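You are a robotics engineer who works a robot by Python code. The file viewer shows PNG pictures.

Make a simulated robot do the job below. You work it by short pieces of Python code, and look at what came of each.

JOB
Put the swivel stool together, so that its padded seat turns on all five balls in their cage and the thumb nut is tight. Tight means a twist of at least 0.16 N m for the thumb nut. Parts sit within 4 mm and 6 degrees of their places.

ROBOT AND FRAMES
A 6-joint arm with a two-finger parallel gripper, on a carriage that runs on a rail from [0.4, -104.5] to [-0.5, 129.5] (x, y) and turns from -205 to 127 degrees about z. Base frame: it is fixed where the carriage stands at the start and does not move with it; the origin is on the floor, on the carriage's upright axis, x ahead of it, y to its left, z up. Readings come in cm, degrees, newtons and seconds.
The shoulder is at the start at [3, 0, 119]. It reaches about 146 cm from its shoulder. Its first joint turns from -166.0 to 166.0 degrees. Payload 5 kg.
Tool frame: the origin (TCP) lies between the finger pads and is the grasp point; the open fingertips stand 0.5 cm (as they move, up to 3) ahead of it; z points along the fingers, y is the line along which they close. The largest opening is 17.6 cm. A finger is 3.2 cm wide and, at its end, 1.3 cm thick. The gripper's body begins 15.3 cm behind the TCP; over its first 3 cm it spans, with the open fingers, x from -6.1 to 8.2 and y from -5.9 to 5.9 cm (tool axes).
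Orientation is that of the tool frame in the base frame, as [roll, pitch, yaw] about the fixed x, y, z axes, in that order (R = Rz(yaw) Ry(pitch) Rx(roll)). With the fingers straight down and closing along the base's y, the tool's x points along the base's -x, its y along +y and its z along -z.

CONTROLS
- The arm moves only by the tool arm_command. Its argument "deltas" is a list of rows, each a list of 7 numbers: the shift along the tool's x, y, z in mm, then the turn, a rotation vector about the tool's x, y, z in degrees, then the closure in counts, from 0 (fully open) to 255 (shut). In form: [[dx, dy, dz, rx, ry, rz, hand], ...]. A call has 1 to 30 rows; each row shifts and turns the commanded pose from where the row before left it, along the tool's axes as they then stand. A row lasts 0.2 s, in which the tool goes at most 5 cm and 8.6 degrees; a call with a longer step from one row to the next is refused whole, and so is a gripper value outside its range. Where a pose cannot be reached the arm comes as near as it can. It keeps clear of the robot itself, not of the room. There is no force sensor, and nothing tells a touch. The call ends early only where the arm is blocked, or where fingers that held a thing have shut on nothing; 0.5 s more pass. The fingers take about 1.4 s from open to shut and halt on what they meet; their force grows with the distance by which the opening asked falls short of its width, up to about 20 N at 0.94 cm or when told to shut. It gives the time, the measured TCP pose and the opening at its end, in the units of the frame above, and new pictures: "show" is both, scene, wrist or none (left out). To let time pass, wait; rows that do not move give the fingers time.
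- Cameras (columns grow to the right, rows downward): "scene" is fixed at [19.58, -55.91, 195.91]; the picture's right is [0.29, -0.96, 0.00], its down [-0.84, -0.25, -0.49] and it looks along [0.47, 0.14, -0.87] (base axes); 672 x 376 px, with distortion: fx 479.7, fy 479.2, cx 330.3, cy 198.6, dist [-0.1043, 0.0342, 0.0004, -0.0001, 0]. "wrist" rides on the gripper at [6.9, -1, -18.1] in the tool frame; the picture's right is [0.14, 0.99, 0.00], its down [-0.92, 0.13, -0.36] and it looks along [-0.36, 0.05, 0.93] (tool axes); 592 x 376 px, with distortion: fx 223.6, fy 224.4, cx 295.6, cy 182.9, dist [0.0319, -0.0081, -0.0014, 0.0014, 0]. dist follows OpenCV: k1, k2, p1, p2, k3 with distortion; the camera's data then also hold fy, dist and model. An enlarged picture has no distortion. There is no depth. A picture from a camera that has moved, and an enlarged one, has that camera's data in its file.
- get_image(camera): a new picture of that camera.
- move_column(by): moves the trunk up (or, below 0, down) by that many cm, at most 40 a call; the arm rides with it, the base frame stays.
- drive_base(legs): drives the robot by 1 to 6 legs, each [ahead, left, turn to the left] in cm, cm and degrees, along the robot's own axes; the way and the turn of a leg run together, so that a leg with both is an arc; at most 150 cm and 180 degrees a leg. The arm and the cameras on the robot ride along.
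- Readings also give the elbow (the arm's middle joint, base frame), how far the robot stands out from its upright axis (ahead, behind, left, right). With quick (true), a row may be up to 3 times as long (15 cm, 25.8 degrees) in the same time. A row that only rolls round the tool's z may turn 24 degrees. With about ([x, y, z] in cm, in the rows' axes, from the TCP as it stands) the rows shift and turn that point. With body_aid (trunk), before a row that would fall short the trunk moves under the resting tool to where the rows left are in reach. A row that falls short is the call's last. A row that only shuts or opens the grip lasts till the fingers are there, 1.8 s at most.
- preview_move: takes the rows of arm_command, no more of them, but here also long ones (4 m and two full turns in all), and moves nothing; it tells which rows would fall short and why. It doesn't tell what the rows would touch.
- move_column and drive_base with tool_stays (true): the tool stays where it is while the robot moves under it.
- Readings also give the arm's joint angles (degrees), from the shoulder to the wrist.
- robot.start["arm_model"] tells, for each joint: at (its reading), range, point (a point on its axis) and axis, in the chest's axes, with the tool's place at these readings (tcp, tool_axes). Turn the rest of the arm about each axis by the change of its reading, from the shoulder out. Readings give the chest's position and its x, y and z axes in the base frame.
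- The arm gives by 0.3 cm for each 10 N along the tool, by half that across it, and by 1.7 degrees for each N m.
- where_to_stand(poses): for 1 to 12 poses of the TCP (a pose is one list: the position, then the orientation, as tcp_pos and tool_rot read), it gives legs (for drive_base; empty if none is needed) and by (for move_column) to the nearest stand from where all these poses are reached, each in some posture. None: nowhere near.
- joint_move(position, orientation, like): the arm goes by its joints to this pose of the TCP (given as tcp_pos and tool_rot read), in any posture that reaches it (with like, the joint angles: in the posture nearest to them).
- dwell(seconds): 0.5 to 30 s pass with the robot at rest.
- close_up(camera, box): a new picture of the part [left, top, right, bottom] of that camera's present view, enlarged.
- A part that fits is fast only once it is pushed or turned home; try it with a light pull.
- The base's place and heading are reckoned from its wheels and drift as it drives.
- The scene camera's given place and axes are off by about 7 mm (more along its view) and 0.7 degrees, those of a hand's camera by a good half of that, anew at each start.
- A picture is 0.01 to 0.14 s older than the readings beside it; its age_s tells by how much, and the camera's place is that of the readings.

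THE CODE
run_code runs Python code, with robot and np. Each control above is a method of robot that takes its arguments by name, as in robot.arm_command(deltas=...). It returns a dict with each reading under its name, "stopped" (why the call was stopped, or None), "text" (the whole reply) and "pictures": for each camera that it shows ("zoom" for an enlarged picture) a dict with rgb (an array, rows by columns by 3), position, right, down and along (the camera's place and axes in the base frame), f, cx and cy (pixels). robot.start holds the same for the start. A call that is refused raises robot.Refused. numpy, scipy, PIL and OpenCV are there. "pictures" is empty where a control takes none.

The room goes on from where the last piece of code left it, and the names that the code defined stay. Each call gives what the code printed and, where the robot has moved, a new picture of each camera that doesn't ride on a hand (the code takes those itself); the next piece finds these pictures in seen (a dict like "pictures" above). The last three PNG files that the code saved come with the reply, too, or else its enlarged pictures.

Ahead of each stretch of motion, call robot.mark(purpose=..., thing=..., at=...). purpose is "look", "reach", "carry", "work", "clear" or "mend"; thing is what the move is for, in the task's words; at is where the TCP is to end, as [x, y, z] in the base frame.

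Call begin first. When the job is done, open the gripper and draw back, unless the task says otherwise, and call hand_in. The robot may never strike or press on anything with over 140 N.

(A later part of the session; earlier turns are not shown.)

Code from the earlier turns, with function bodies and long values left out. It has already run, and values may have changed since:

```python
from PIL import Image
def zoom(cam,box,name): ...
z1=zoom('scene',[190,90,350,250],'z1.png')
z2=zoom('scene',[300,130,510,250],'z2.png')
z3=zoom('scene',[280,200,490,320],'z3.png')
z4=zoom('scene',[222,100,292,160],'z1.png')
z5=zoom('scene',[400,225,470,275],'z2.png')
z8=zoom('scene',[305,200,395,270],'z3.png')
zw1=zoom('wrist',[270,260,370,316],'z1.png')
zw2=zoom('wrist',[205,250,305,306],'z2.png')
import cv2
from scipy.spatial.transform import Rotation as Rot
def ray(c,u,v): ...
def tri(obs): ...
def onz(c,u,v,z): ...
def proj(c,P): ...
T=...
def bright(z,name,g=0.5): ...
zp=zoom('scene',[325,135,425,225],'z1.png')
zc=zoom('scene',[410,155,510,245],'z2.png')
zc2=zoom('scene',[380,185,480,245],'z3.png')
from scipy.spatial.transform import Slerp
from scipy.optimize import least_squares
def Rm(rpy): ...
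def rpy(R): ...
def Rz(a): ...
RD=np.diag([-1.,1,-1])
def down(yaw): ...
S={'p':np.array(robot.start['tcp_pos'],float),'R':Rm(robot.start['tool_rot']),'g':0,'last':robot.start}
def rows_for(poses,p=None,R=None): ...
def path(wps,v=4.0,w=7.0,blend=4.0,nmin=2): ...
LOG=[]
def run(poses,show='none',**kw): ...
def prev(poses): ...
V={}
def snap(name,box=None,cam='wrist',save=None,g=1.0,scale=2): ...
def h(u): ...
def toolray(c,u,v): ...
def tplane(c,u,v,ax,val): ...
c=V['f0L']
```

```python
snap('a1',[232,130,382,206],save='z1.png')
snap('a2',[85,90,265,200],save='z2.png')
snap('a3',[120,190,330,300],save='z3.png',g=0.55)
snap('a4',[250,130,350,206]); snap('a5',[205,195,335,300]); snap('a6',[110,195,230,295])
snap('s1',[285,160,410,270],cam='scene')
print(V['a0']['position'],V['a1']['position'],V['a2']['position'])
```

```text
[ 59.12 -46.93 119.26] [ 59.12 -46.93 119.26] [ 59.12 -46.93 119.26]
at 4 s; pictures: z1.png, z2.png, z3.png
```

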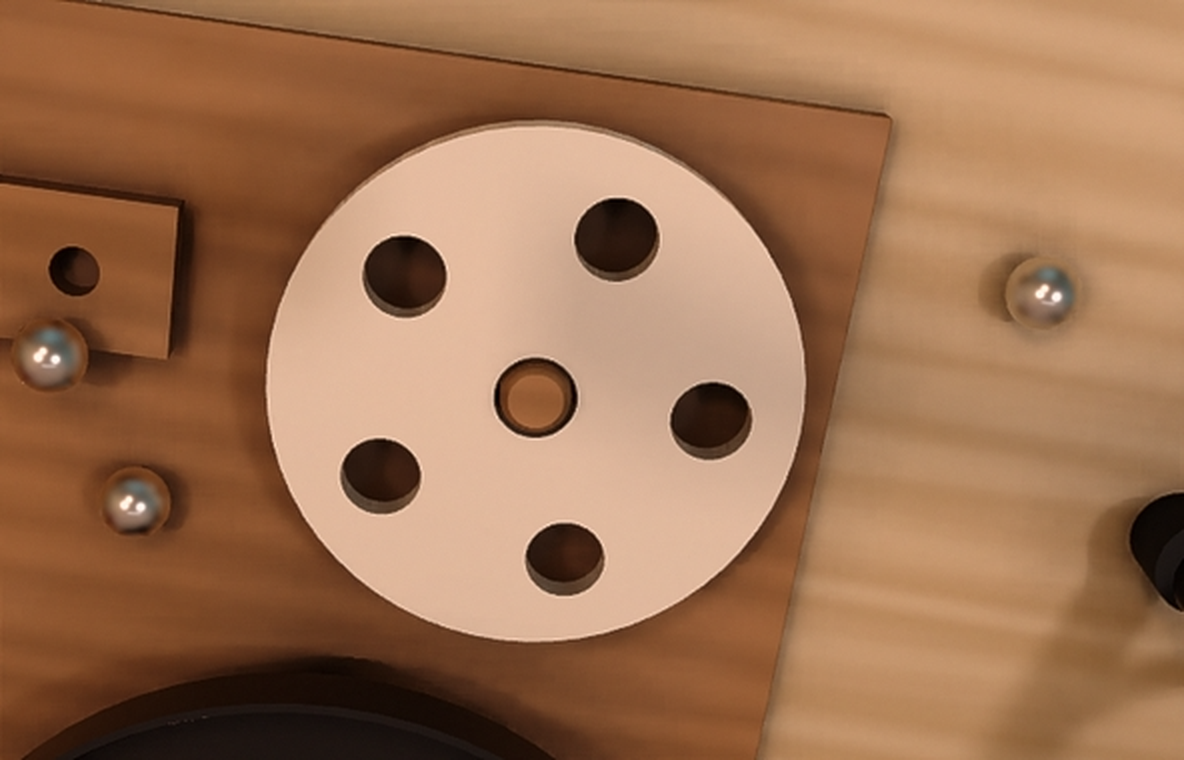

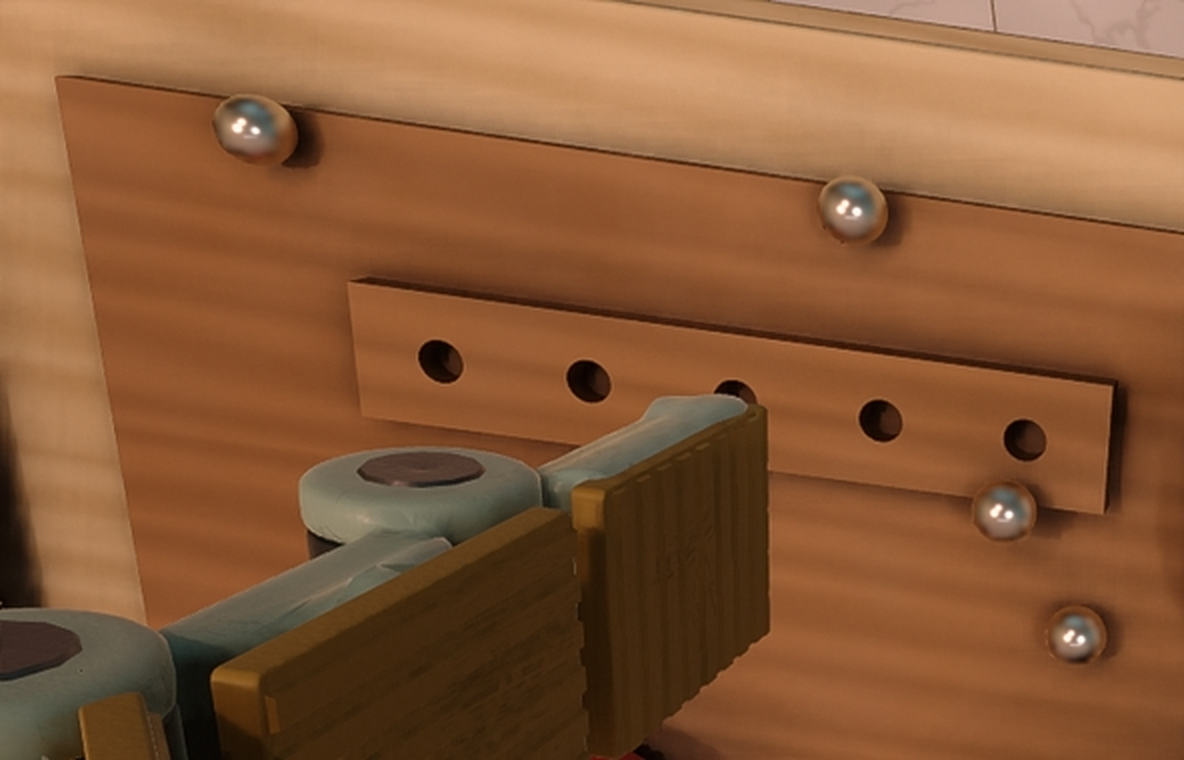

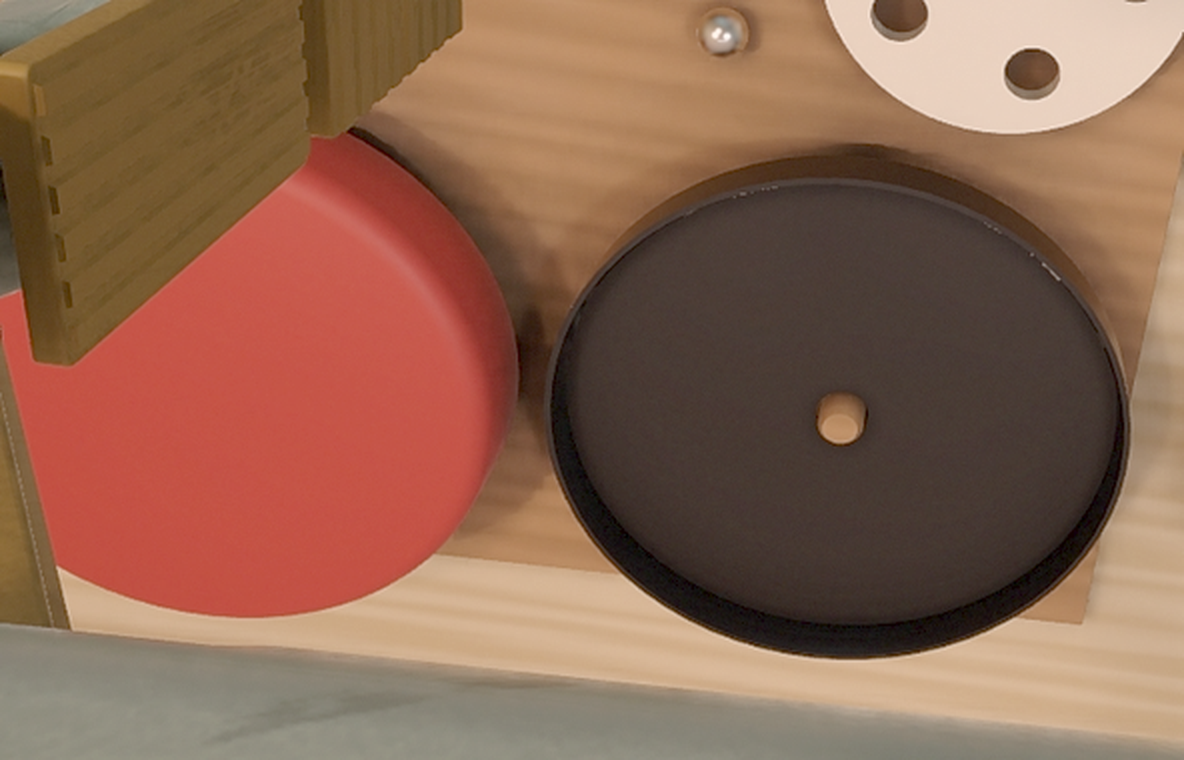

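```python
for n,c in dict(z1=z1,z2=z2,z3=z3,z4=z4,z5=z5,z8=z8,zp=zp,zc=zc,zc2=zc2).items(): c['cam']='scene'; c['stop']=0; V[n]=c
for n,c in dict(zw1=zw1,zw2=zw2).items():
    for k in('cam','tp','tR','cp','cR','gap','stop'): c[k]=V['f0L'][k]
    V[n]=c
OB={}
def ob(name,view,u,v,half=True): OB.setdefault(name,[]).append((view,h(u) if half else u,h(v) if half else v))
inv={id(c):n for n,c in V.items()}
for k,o in T.items():
    for c,u,v in o: ob(k,inv[id(c)],u,v,False)
for k,(u,v) in dict(ballA=(1042,293),ballB=(135,501),ballC=(49,354),peg=(535,401),h1=(565,559),h2=(381,476),h3=(405,277),h4=(617,239),h5=(711,421),corner=(891,118),r1=(74,271),rc1=(179,207),rc2=(168,359)).items(): ob(k,'a1',u,v)
for k,(u,v) in dict(ballD=(853,210),ballE=(255,130),corner2=(56,77),r5=(440,361),r4=(588,381),r2=(881,420),rc4=(348,282)).items(): ob(k,'a2',u,v)
for k,(u,v) in dict(r1=(491,227),r2=(421.5,219.5),r4=(280.5,204),r5=(209,196),rc4=(170,166)).items(): ob(k,'zw2',u,v,False)
for k,(u,v) in dict(r2=(75,248),r4=(311.5,312.5),r5=(432,345)).items(): ob(k,'z5',u,v,False)
for k,(u,v) in dict(r1=(523,291),rc2=(484,242),rc1=(464,318)).items(): ob(k,'z8',u,v,False)
ob('ppeg','a3',840,424);ob('ppeg','zp',677,354);ob('corner3','a3',1083,624);ob('corner3','zp',435,56)
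PAD=[('f0L',755,138,1,-1,0),('f0L',762,460,-1,-1,0),('f0L',520,258,1,-1,1),('f0L',535,646,-1,-1,1),('f0R',476,112,1,1,0),('f0R',380,408,-1,1,0),('f0R',708,290,1,1,1),('f0R',583,638,-1,1,1)]
CAM_T=np.array([6.9,-1.0,-18.12]); 
def camR(c): return np.c_[c['right'],c['down'],c['along']]
CAM_R=Rot.from_matrix(np.mean([V[n]['tR'].T@camR(V[n]) for n in('f0L','a0')],0)).as_matrix()
print([V[n]['tR'].T@(V[n]['position']-V[n]['tp']) for n in('f0L','a0')],[rpy(V[n]['tR'].T@camR(V[n])) for n in('f0L','a0')])
CAL={'wrist':np.zeros(6),'scene':np.zeros(6),'stops':{}}
def fixed(c,cal=None):
    cal=cal or CAL
    if isinstance(c,str): c=V[c]
    R=Rot.from_matrix(camR(c)).as_matrix(); e=cal[c['cam']].copy()
    if c['cam']=='wrist': e=e+cal['stops'].get(c['stop'],0)
    R2=R@Rot.from_rotvec(e[3:],degrees=True).as_matrix()
    d=dict(c); d['position']=c['position']+R@e[:3]; d['right'],d['down'],d['along']=R2.T
    return d
def intool(c,cal=None):
    cal=cal or CAL
    if isinstance(c,str): c=V[c]
    e=cal['wrist']; R2=CAM_R@Rot.from_rotvec(e[3:],degrees=True).as_matrix()
    d=dict(c); d['position']=CAM_T+CAM_R@e[:3]; d['right'],d['down'],d['along']=R2.T
    return d
PT={}
def BA(verbose=True):
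    names=[k for k in OB if len(OB[k])>1]; stops=sorted({V[o[0]]['stop'] for k in names for o in OB[k] if V[o[0]]['cam']=='wrist'})
    x0=np.r_[CAL['wrist'],CAL['scene'],0.7,-3.4,1.56,np.zeros(6*len(stops)),np.concatenate([tri([(V[a],u,v) for a,u,v in OB[k]])[0] for k in names])]
    def un(x): return {'wrist':x[:6],'scene':x[6:12],'stops':{s:x[15+6*i:21+6*i] for i,s in enumerate(stops)}},x[15+6*len(stops):].reshape(-1,3)
    def res(x,rep=False):
        cal,P=un(x); cs={}; out=[]
        for k,p in zip(names,P):
            for a,u,v in OB[k]:
                if a not in cs: cs[a]=fixed(a,cal)
                e=proj(cs[a],p)-[u,v]; out+=list(e/0.6)
                if rep and np.linalg.norm(e)>1.3: print('  big',k,a,e)
        for a,u,v,sx,sy,iz in PAD: out+=list((proj(intool(a,cal),[sx*x[14],sy*8.8,x[12+iz]])-[h(u),h(v)])/2.5)
        out+=list(x[:3]/.3)+list(x[3:6]/.35)+list(x[6:9]/.7)+list(x[9:12]/.6)+[(x[12]-.5)/.2]
        for s in stops: out+=list(cal['stops'][s][:3]/.05)+list(cal['stops'][s][3:]/.08)
        return np.array(out)
    s=least_squares(res,x0,loss='soft_l1'); cal,P=un(s.x); CAL.update(cal); PT.update(dict(zip(names,P))); res(s.x,True)
    print('cost',s.cost,'wrist',cal['wrist'],'scene',cal['scene'],'pad',s.x[12:15]); 
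    if verbose:
        for s_ in stops: print(s_,cal['stops'][s_])
        for k in names: print(k,PT[k])
BA()
```

```text
[array([  6.67,  -1.09, -18.14]), array([  6.84,  -0.97, -18.14])] [array([-21.14,  -0.03,  82.03]), array([-21.04,   0.03,  82.1 ])]
  big rc1 z8 [ 1.59 -0.45]
cost 20.447659317644614 wrist [-0.04  0.06 -0.24 -0.01 -0.11 -0.13] scene [ 0.97 -0.08  1.02 -0.24  0.04  0.34] pad [ 0.55 -3.57  1.56]
0 [ 0.    0.   -0.01 -0.01 -0.01 -0.  ]
1 [ 0.   -0.    0.01 -0.01  0.   -0.  ]
ballA [ 68.68 -31.84  74.67]
ballB [ 77.33 -54.63  75.55]
ballC [ 73.23 -56.81  76.59]
ballD [ 65.26 -61.72  75.56]
ballE [ 65.35 -78.3   75.55]
peg [ 72.67 -44.55  77.01]
h1 [ 76.88 -43.17  76.85]
h2 [ 75.24 -48.2   76.87]
h3 [ 69.96 -48.19  76.88]
h4 [ 68.33 -43.17  76.85]
h5 [ 72.62 -40.04  76.83]
corner [ 64.83 -36.63  74.44]
corner2 [ 64.83 -84.4   74.6 ]
nut [ 76.12 -68.52  75.97]
r1 [ 71.26 -56.55  75.61]
rc1 [ 69.46 -54.12  74.64]
rc2 [ 73.31 -54.05  75.49]
r5 [ 71.24 -73.7   75.66]
r4 [ 71.23 -69.4   75.68]
r2 [ 71.26 -60.83  75.64]
rc4 [ 69.27 -76.12  75.68]
ppeg [ 93.   -48.54  77.24]
corner3 [104.56 -36.67  74.69]
at 4 s; pictures: none, as the robot has not moved
```

```python
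from scipy.ndimage import map_coordinates, gaussian_filter
def projN(c,P):
    X=(np.atleast_2d(P)-c['position'])@camR(c)
    return np.c_[c['cx']+c['f']*X[:,0]/X[:,2],c['cy']+c['f']*X[:,1]/X[:,2]]
def circ(C,r,ang,n=(0,0,1)):
    n=np.array(n,float);n/=np.linalg.norm(n); a=np.array([1.,0,0]); a=a-n*(a@n); a/=np.linalg.norm(a); b=np.cross(n,a)
    ang=np.radians(ang); return np.array(C)+r*(np.outer(np.cos(ang),a)+np.outer(np.sin(ang),b))
def edges(c,C,r,ang=None,n=(0,0,1),w=5,sign=0,thr=2.0,g=1.0):
    ang=np.arange(0,360,4.) if ang is None else np.array(ang,float)
    p=projN(c,circ(C,r,ang,n)); t=projN(c,circ(C,r,ang+.5,n))-p; nn=np.c_[t[:,1],-t[:,0]]; nn/=np.linalg.norm(nn,axis=1)[:,None]
    nn*=np.sign(((p-projN(c,C))*nn).sum(1))[:,None]
    im=gaussian_filter(255*(c['rgb']/255.)**g,(.7,.7,0)); s=np.arange(-w,w+.01,.1); out=[]
    H,W=im.shape[:2]
    for q,m in zip(p,nn):
        xy=q+s[:,None]*m
        if xy.min()<1 or xy[:,0].max()>W-2 or xy[:,1].max()>H-2: continue
        f=lambda o:np.array([map_coordinates(im[...,k],[xy[:,1]+o*m[1],xy[:,0]+o*m[0]],order=1) for k in range(3)])
        d=f(.5)-f(-.5); gr=np.linalg.norm(d,axis=0)/1.73 if sign==0 else sign*d.mean(0)
        gr=gaussian_filter(gr,4); i=gr.argmax()
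        if gr[i]>thr and 2<i<len(s)-3: out.append(xy[i])
    return np.array(out)
def cres(c,pts,C,r,n=(0,0,1)):
    n=np.array(n,float);n/=np.linalg.norm(n)
    d=np.c_[(pts[:,0]-c['cx'])/c['f'],(pts[:,1]-c['cy'])/c['f'],np.ones(len(pts))]@camR(c).T
    t=((np.array(C)-c['position'])@n)/(d@n); P=c['position']+d*t[:,None]
    return (np.linalg.norm(P-C,axis=1)-r)*c['f']/t
def fitc(cs,C,r,z=None,fixr=False,angs=None,n=(0,0,1),w=(6,3),**kw):
    x=np.r_[C,r].astype(float)
    if z is not None: x[2]=z
    free=[0,1]+([] if z is not None else [2])+([] if fixr else [3])
    for ww in w:
        E=[edges(c,x[:3],x[3],None if angs is None else angs[i],n,ww,**kw) for i,c in enumerate(cs)]
        def f(y):
            x[free]=y; return np.concatenate([cres(c,e,x[:3],x[3],n) for c,e in zip(cs,E)])
        s=least_squares(f,x[free].copy(),loss='cauchy',f_scale=.5); x[free]=s.x
    return x,round(float(np.median(np.abs(s.fun))),2),len(s.fun)
def draw(c,curves,name,g=1.0,scale=2,pts=()):
    im=(255*(c['rgb']/255.)**g).astype(np.uint8); im=cv2.resize(im,None,fx=scale,fy=scale,interpolation=cv2.INTER_CUBIC)
    cols=[(0,255,0),(0,200,255),(255,0,255),(255,255,0),(255,255,255),(0,0,255)]
    for i,P in enumerate(curves):
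        for q in (projN(c,P)+.5)*scale-.5:
            if np.abs(q).max()<1e4: cv2.circle(im,(int(q[0]*16),int(q[1]*16)),16,cols[i%6],-1,cv2.LINE_AA,4)
    Image.fromarray(im).save(name)
A=np.arange(0,360,4.)
cs=[fixed(n) for n in('a1','z8','zw1')]
print('cage',fitc(cs,[72.6,-44.55,76.85],6.9,sign=-1))
print('hole',fitc(cs,[72.6,-44.55,76.85],1.07,sign=1,w=(3,2)))
print('h1',fitc(cs,PT['h1'],1.07,sign=1,w=(3,2)))
print('cage bottom',fitc([cs[2]],[72.6,-44.55,76.0],6.9,fixr=True,sign=-1,angs=[np.arange(120,280,3)],w=(3,2)))
draw(cs[2],[circ([72.6,-44.55,76.85],6.9,A),circ([72.6,-44.55,75.95],6.9,A)],'z1.png')
draw(fixed('a5'),[circ([93,-48.54,77.6],11.55,A),circ([93,-48.54,75.6],11.25,A)],'z2.png',.55)
draw(fixed('zp'),[circ([93,-48.54,77.6],11.55,A),circ([93,-48.54,75.6],11.25,A)],'z3.png',.55)
for u,v in[(766,412),(770,632),(605,492),(612,752)]:
    o,d=ray(intool('a2'),h(u),h(v)); print(o+d*(-16.97/2-o[1])/d[1])
```

```text
cage (array([ 72.61, -44.56,  76.87,   6.8 ]), 0.11, 269)
hole (array([ 72.6 , -44.57,  76.88,   1.05]), 0.1, 270)
h1 (array([ 76.89, -43.18,  76.86,   1.03]), 0.1, 270)
cage bottom (array([ 73.69, -44.26,  74.9 ,   6.9 ]), 0.11, 52)
[ 1.48 -8.48  0.79]
[-1.64 -8.48  0.86]
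[ 1.61 -8.48 -3.46]
[-1.32 -8.48 -3.59]
at 4 s; pictures: z1.png, z2.png, z3.png
```

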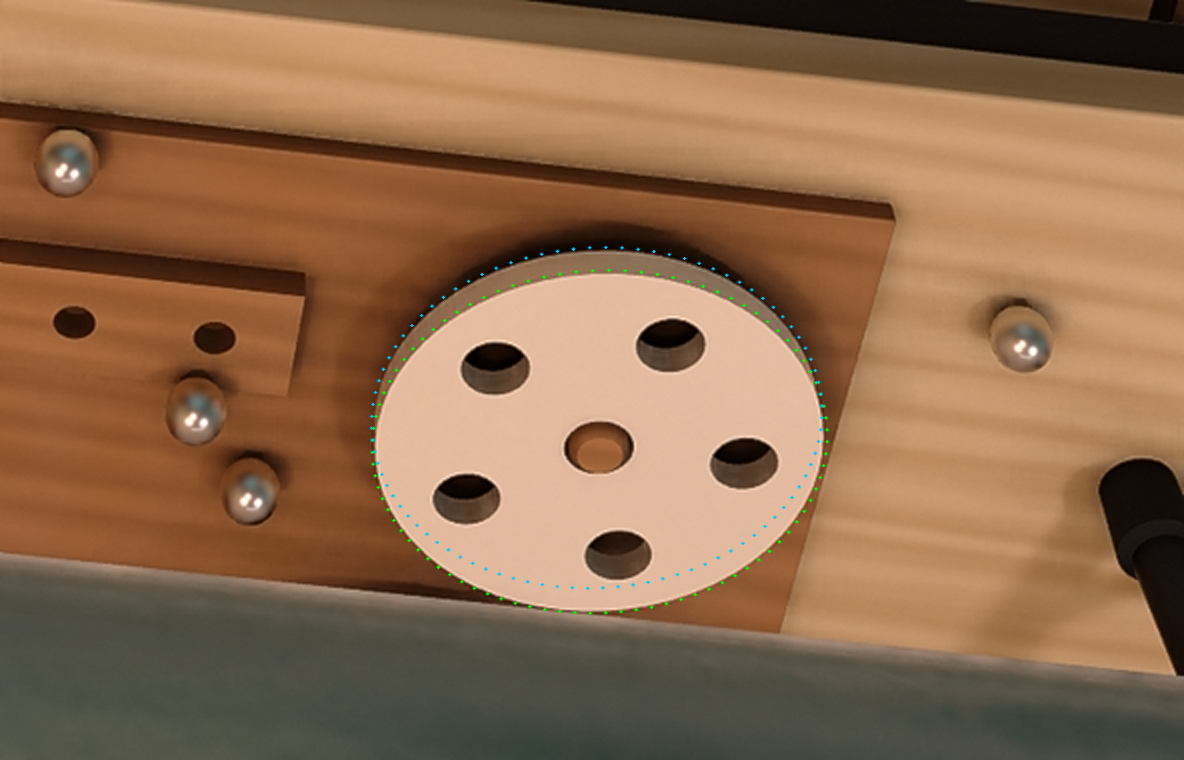

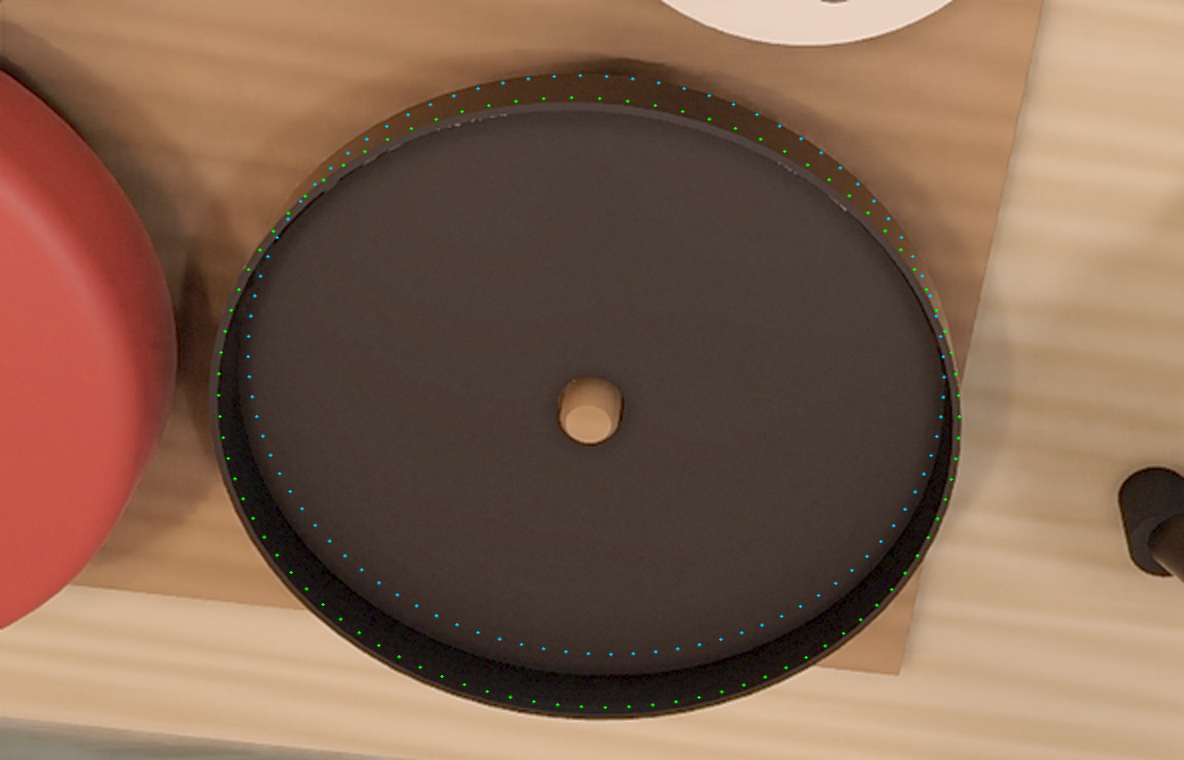

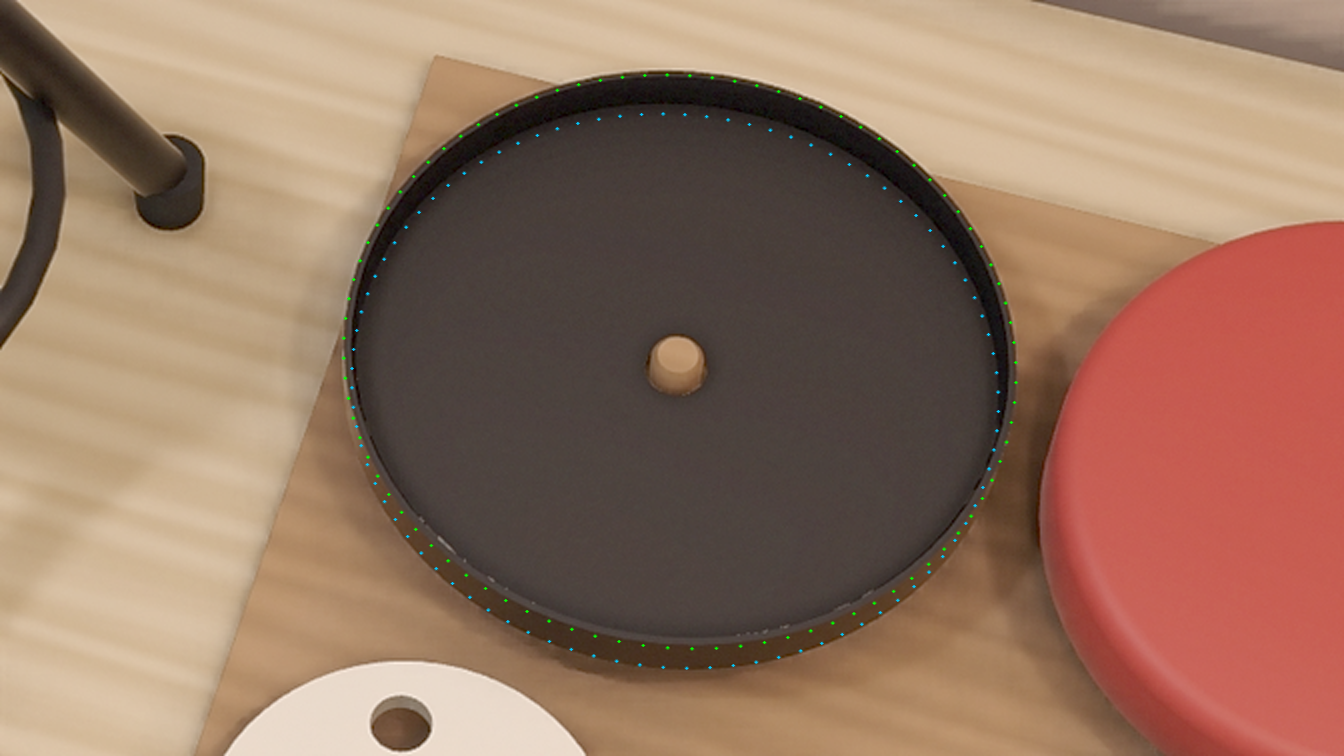

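```python
robot.mark(purpose='reach',thing='ball cage',at=[72.6,-44.56,77.9])
r=run(path([([72.6,-44.56,86],down(0),36),([72.6,-44.56,77.9],down(0),36)],v=3.0,blend=5))
snap('b0',save='w.png')
snap('b1',[170,130,430,290],save='z1.png')
```

```text
t 6.6 tcp [72.59, -44.7, 77.86] rot [179.8, 0.0, 179.9] gap 15.08 g 36 err [-0.01 -0.14 -0.04] [ 0.2 -0.  -0.1] q [32.8, 56.9, 0.0, 95.3, 0.3, 28.0, -33.1] stopped None
at 7 s; pictures: scene, w.png, z1.png
```

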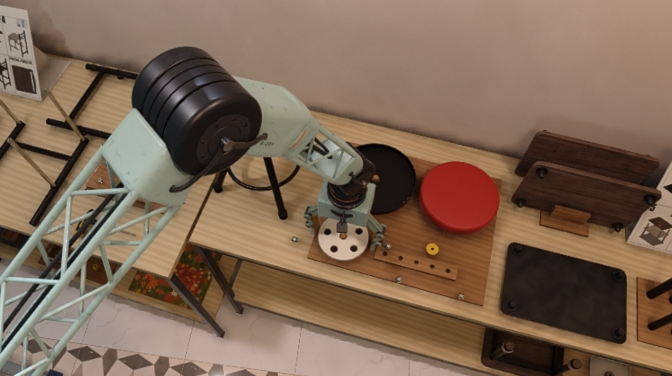

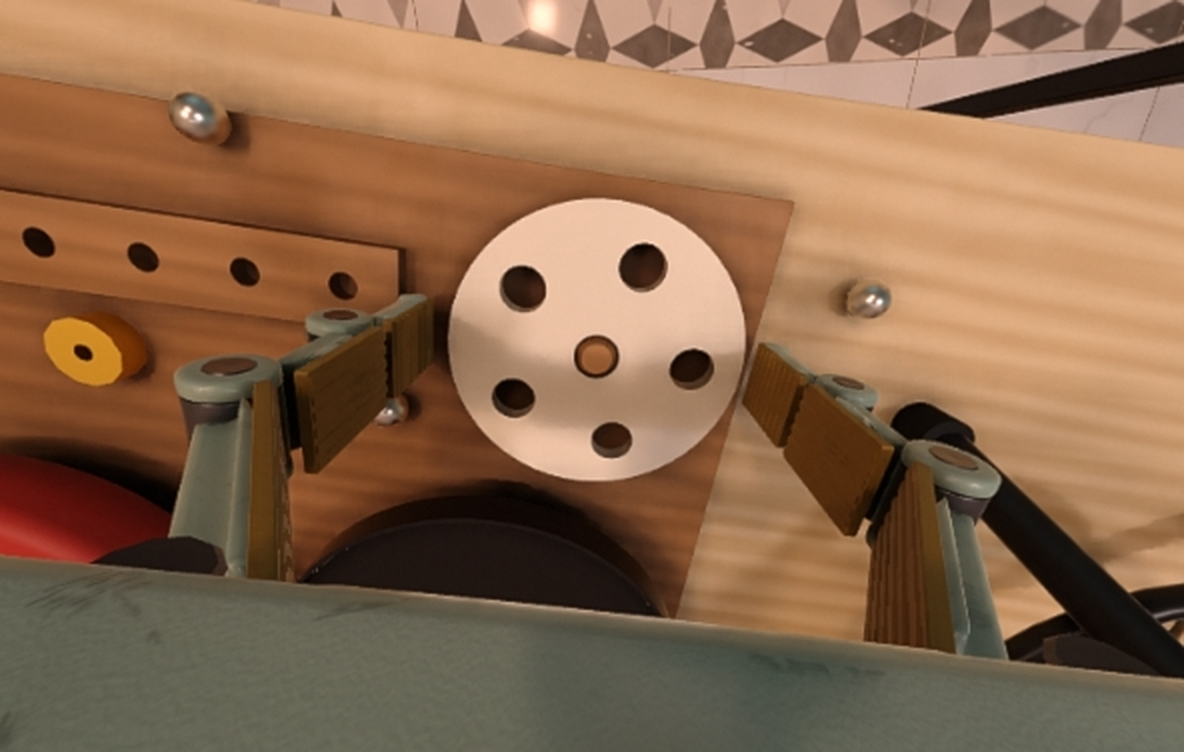

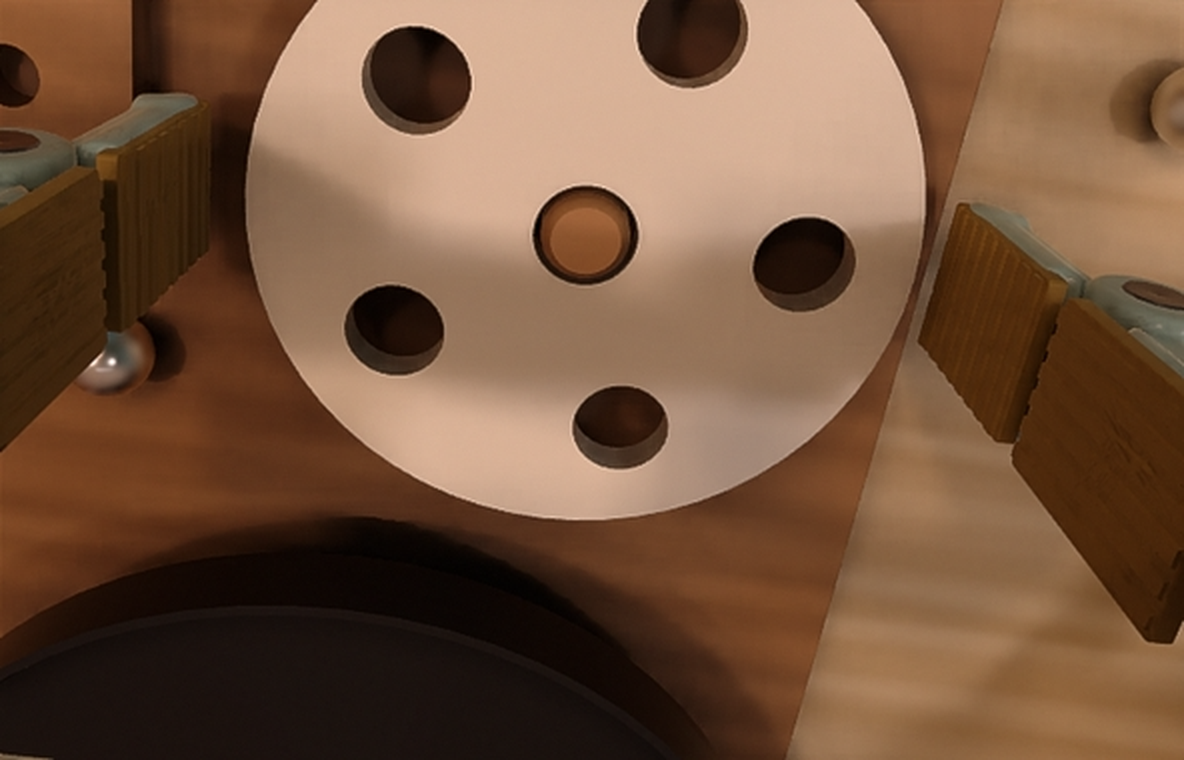

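```python
snap('b2',[180,90,420,250])
snap('b3',[0,140,110,210],save='z1.png')
snap('b4',[0,205,120,290],save='z2.png',g=.5)
snap('b5',[0,35,215,175],save='z3.png')
snap('b6',[150,225,350,315]); snap('b7',[380,90,480,170])
def padpts(view,pts,gap=None):
    gap=V[view]['gap'] if gap is None else gap
    for u,v,s in pts:
        o,d=ray(intool(view),h(u),h(v)); print(o+d*(s*gap/2-o[1])/d[1])
padpts('b1',[(209,104,-1),(210,252,-1),(114,155,-1),(120,330,-1),(957,205,1),(918,340,1),(1050,282,1),(995,440,1)])
print('cage',fitc([fixed('b2')],[72.6,-44.55,76.85],6.8,fixr=True,sign=-1,w=(10,3)))
print('cage',fitc([fixed(n) for n in('b2','a1','zw1')],[72.6,-44.55,76.85],6.8,sign=-1,w=(10,3)))
print('cage in tool',fitc([intool('b2')],[0,0,1],6.8,fixr=True,sign=-1,w=(10,3)))
print(V['b0']['position'],rpy(camR(V['b0'])@CAM_R.T))
```

```text
[ 1.51 -7.54  1.44]
[-1.68 -7.54  1.63]
[ 1.71 -7.54 -2.97]
[-1.35 -7.54 -2.88]
[1.51 7.54 1.57]
[-1.56  7.54  1.57]
[ 1.62  7.54 -2.77]
[-1.44  7.54 -2.69]
cage (array([ 72.71, -44.6 ,  76.82,   6.8 ]), 0.12, 90)
cage (array([ 72.62, -44.57,  76.86,   6.8 ]), 0.18, 257)
cage in tool (array([-0.04,  0.1 ,  1.09,  6.8 ]), 0.1, 90)
[ 65.7  -45.8   95.99] [ 179.73    0.21 -179.98]
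at 7 s; pictures: z1.png, z2.png, z3.png
```

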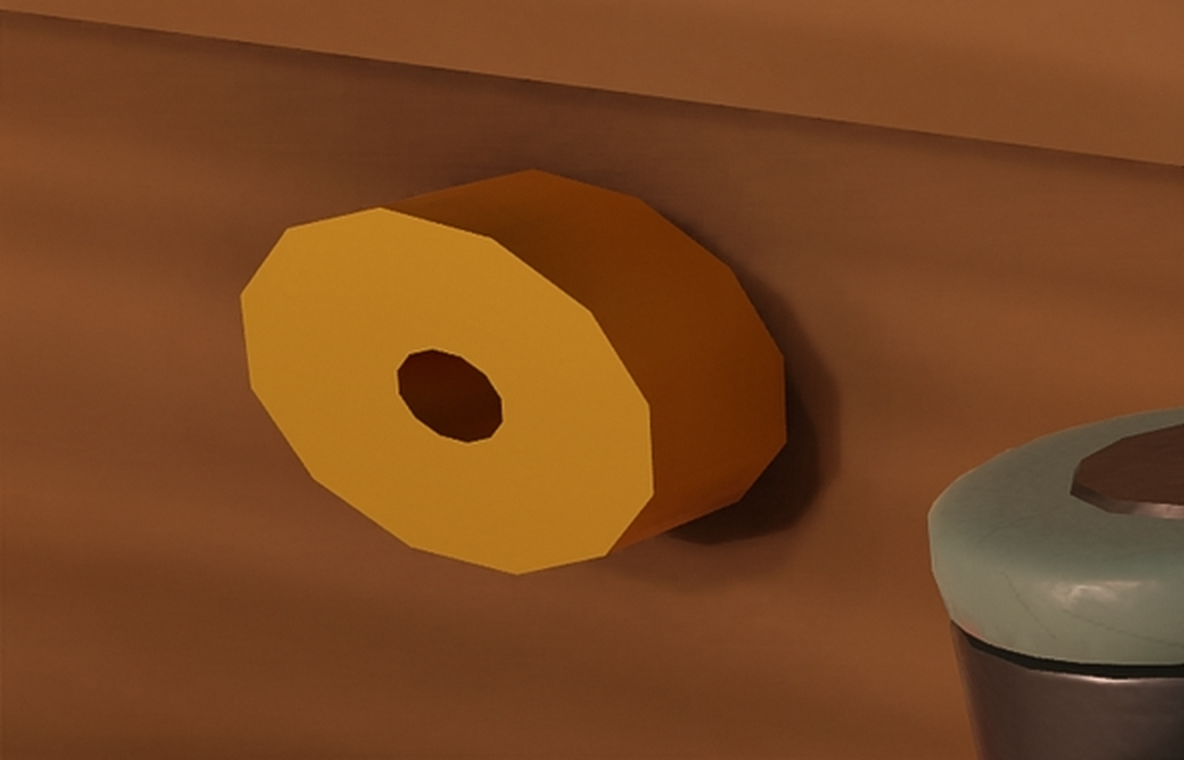

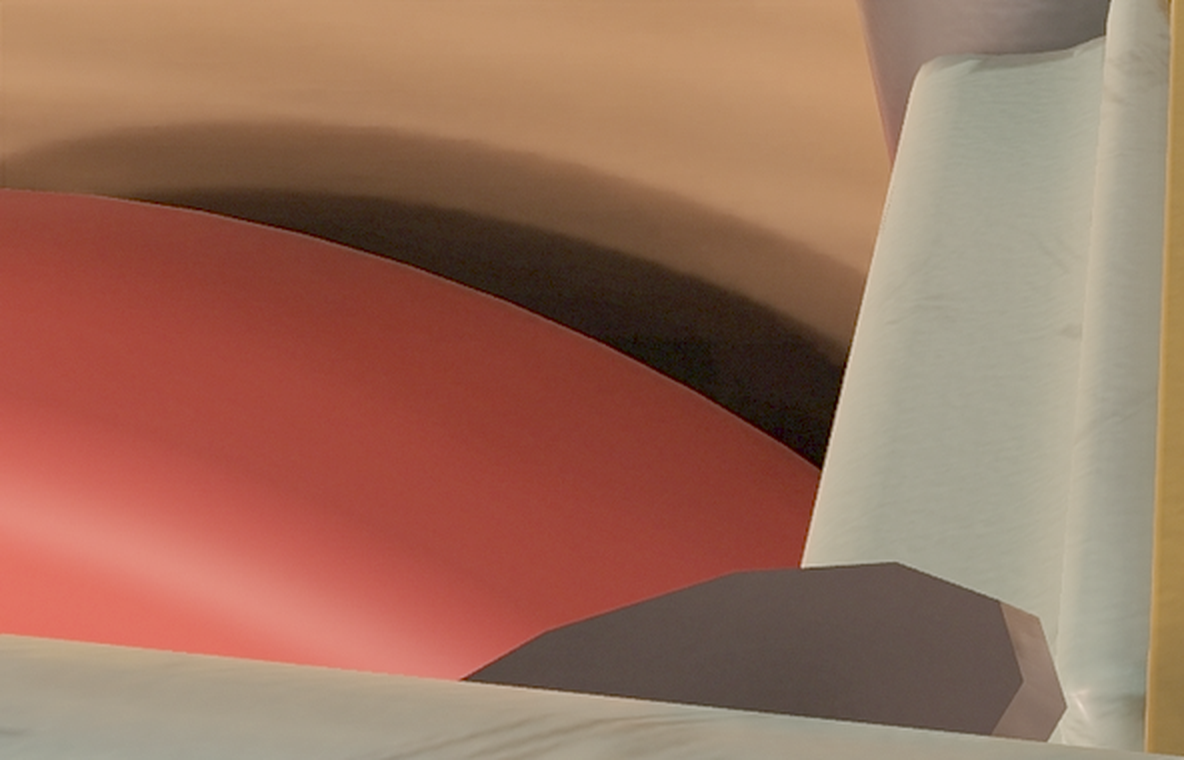

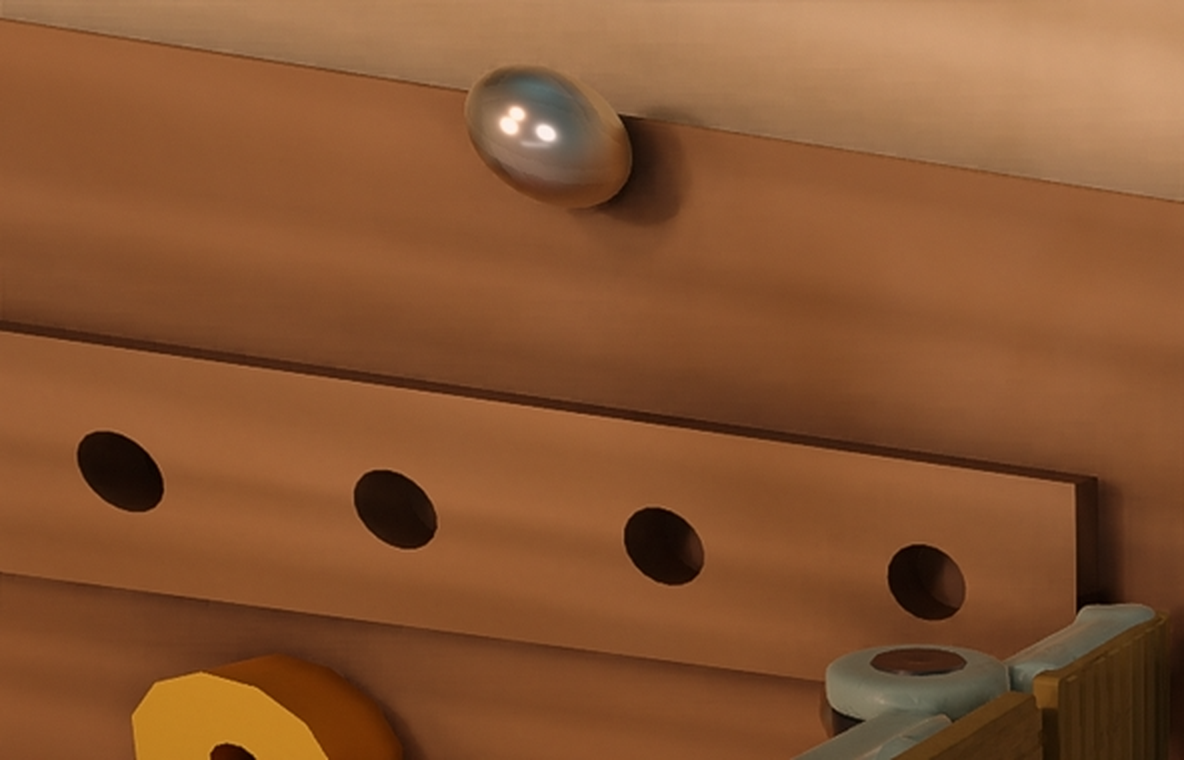

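```python
for k,(u,v) in dict(ballD=(549,137),r4=(121,471),r2=(664.5,546),r1=(927,582)).items(): ob(k,'b5',u,v)
for k,(u,v) in dict(h1=(620,428),h2=(394,330),h3=(417,81),h5=(804,264),peg=(585,239)).items(): ob(k,'b1',u,v)
ob('nut','b3',450,395.5)
OB.pop('rc1');OB.pop('corner')
BA()
c=fixed('z1')
F=[onz(c,216,236,73.7),onz(c,368,297,73.7),onz(c,442,162,73.7)]
print(F,(F[0]+F[2])/2)
c=fixed('a0'); print(onz(c,h(763),h(378),73.7),onz(c,h(694),h(529),73.7),onz(c,h(853),h(567),73.7),onz(c,h(944),h(426),73.7))
for z in (95,96,97,98):
    C0=onz(fixed('z4'),339,181,z)
    print(fitc([fixed('z4')],C0,7.6,z=z,w=(8,3)))
snap('s2',[190,90,350,250],cam='scene')
```

```text
cost 18.671033378763404 wrist [-0.01  0.05 -0.25 -0.04 -0.19 -0.14] scene [ 0.75  0.1   0.93 -0.15  0.15  0.28] pad [ 0.54 -3.57  1.56]
0 [ 0.   -0.01 -0.01  0.01  0.   -0.01]
1 [-0.01  0.01  0.04 -0.06  0.01 -0.02]
2 [ 0.01 -0.01 -0.02  0.01 -0.02  0.01]
ballA [ 68.77 -31.86  74.57]
ballB [ 77.44 -54.68  75.48]
ballC [ 73.33 -56.86  76.52]
ballD [ 65.36 -61.79  75.51]
ballE [ 65.44 -78.39  75.5 ]
peg [ 72.74 -44.59  76.96]
h1 [ 77.   -43.2   76.77]
h2 [ 75.34 -48.24  76.8 ]
h3 [ 70.05 -48.22  76.79]
h4 [ 68.42 -43.2   76.76]
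h5 [ 72.72 -40.07  76.74]
corner2 [ 64.91 -84.5   74.56]
nut [ 76.25 -68.6   75.89]
r1 [ 71.37 -56.6   75.52]
rc2 [ 73.42 -54.1   75.4 ]
r5 [ 71.34 -73.78  75.61]
r4 [ 71.34 -69.48  75.59]
r2 [ 71.37 -60.89  75.54]
rc4 [ 69.36 -76.21  75.63]
ppeg [ 93.12 -48.58  77.22]
corner3 [104.71 -36.69  74.66]
[array([77.95, -5.02, 73.7 ]), array([ 75.27, -26.14,  73.7 ]), array([ 96.64, -28.87,  73.7 ])] [ 87.29 -16.95  73.7 ]
[ 75.43 -26.04  73.7 ] [ 96.68 -29.08  73.7 ] [99.57 -7.59 73.7 ] [78.35 -4.57 73.7 ]
(array([ 87.99, -16.53,  95.  ,   7.59]), 0.26, 84)
(array([ 87.32, -16.93,  96.  ,   7.52]), 0.25, 85)
(array([ 86.64, -17.33,  97.  ,   7.44]), 0.26, 87)
(array([ 85.9 , -17.77,  98.  ,   7.42]), 0.74, 71)
at 7 s; pictures: 042_zoom.png
```

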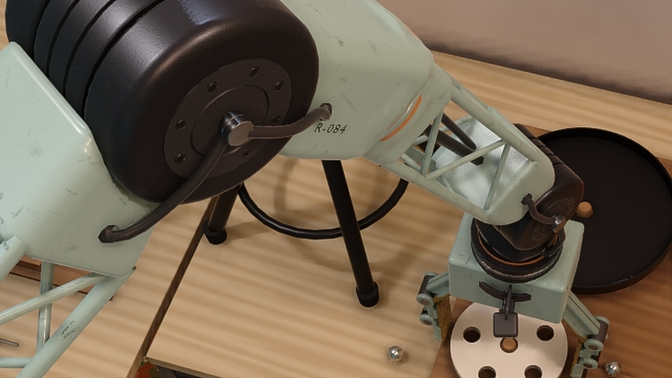

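```python
def cnt(gap): return int(np.clip(round((17.6-gap)/17.6*255),0,255))
def grip(g,extra=0): return run([(S['p'],S['R'],g)]*(1+extra))
r=grip(cnt(12.3))
snap('c0',[180,90,420,250])
print('cage in tool',fitc([intool('c0')],[0,0,1],6.8,fixr=True,sign=-1,w=(10,3)))
if 13.0<r['finger_gap']<13.9:
    robot.mark(purpose='carry',thing='ball cage',at=[87.45,-16.9,98.0])
    g=S['g']
    ps=[(S['p']+[0,0,.5],S['R'],g),(S['p']+[0,0,1.5],S['R'],g)]
    p0=S['p'].copy(); S['p']=ps[-1][0]
    ps+=path([([72.6,-44.56,86],down(0),g),([72.8,-41,104],down(0),g),([76,-24,107],down(0),g)],v=3.5,blend=7)
    S['p']=p0
    r=run(ps)
snap('d0',save='w.png')
```

```text
t 7.3 tcp [72.59, -44.69, 77.89] rot [179.7, 0.1, 179.9] gap 13.47 g 77 err [-0.01 -0.13 -0.01] [ 0.3 -0.1 -0.1] q [32.8, 56.8, 0.0, 95.3, 0.4, 28.0, -33.2] stopped None
cage in tool (array([-0.04,  0.  ,  1.17,  6.8 ]), 0.26, 90)
t 11.2 tcp [76.06, -24.02, 106.91] rot [179.9, 0.0, -180.0] gap 13.47 g 77 err [ 0.06 -0.02 -0.09] [0.1 0.  0. ] q [18.2, 34.3, 0.0, 100.5, 0.1, 45.4, -18.4] stopped None
at 11 s; pictures: scene, w.png
```

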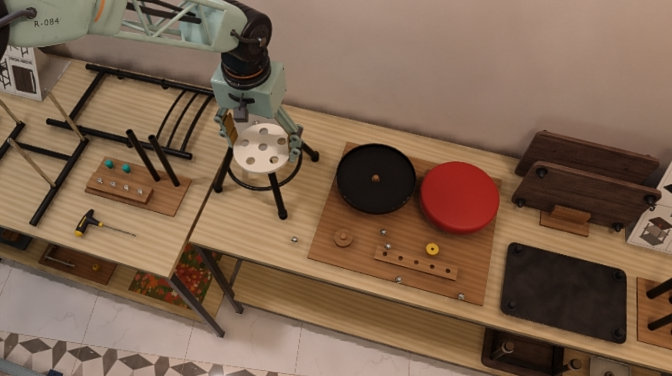

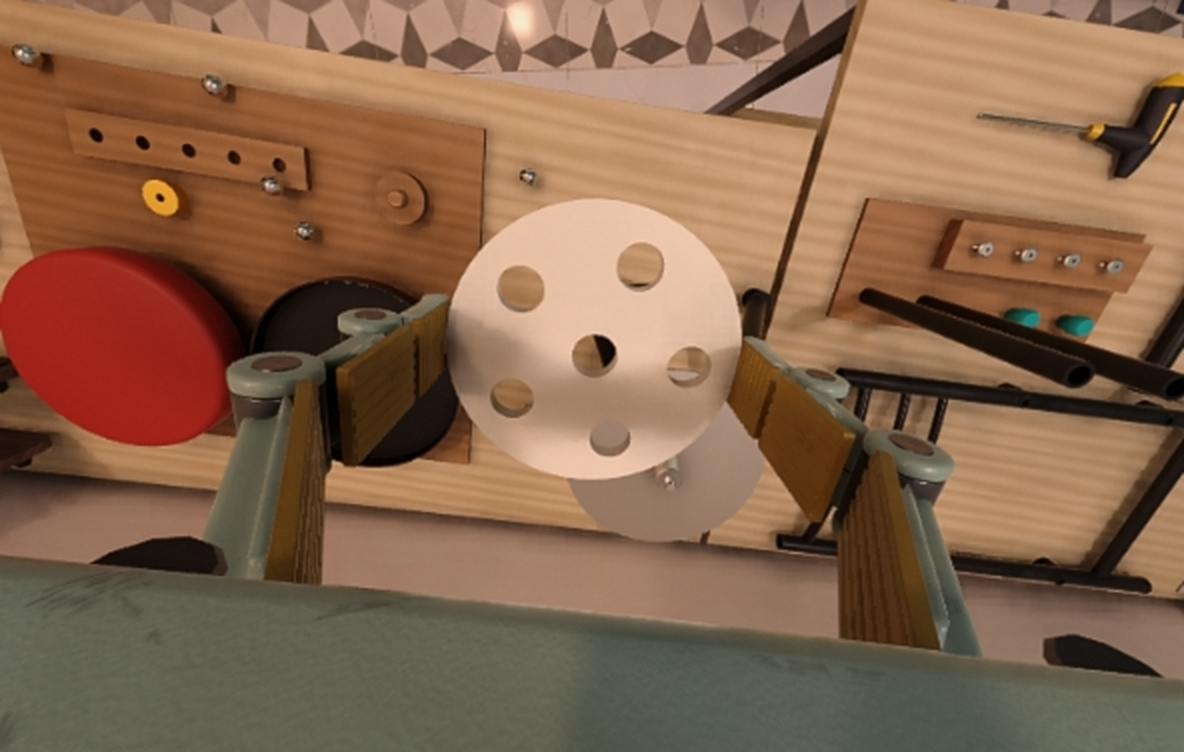

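```python
snap('d1',[275,200,390,278],save='z1.png')
snap('d2',[180,90,420,250])
snap('d3',[0,110,135,230],save='z2.png',g=.6)
snap('d4',[0,15,280,130],save='z3.png')
print('cage in tool',fitc([intool('d2')],[0,0,1],6.8,fixr=True,sign=-1,w=(6,3)))
print('hole in tool',fitc([intool('d2')],[0,0,1.1],1.05,z=1.12,sign=1,w=(4,2)))
print(fitc([fixed('z4'),fixed('d1')],[87.4,-16.9,95.9],7.5,angs=[A,np.arange(-95,95,3)],w=(12,6,3)))
```

```text
cage in tool (array([-0.06, -0.01,  1.21,  6.8 ]), 0.49, 84)
hole in tool (array([-0.03,  0.03,  1.12,  1.05]), 0.1, 89)
(array([ 87.24, -16.98,  96.11,   7.5 ]), 0.26, 139)
at 11 s; pictures: z1.png, z2.png, z3.png
```

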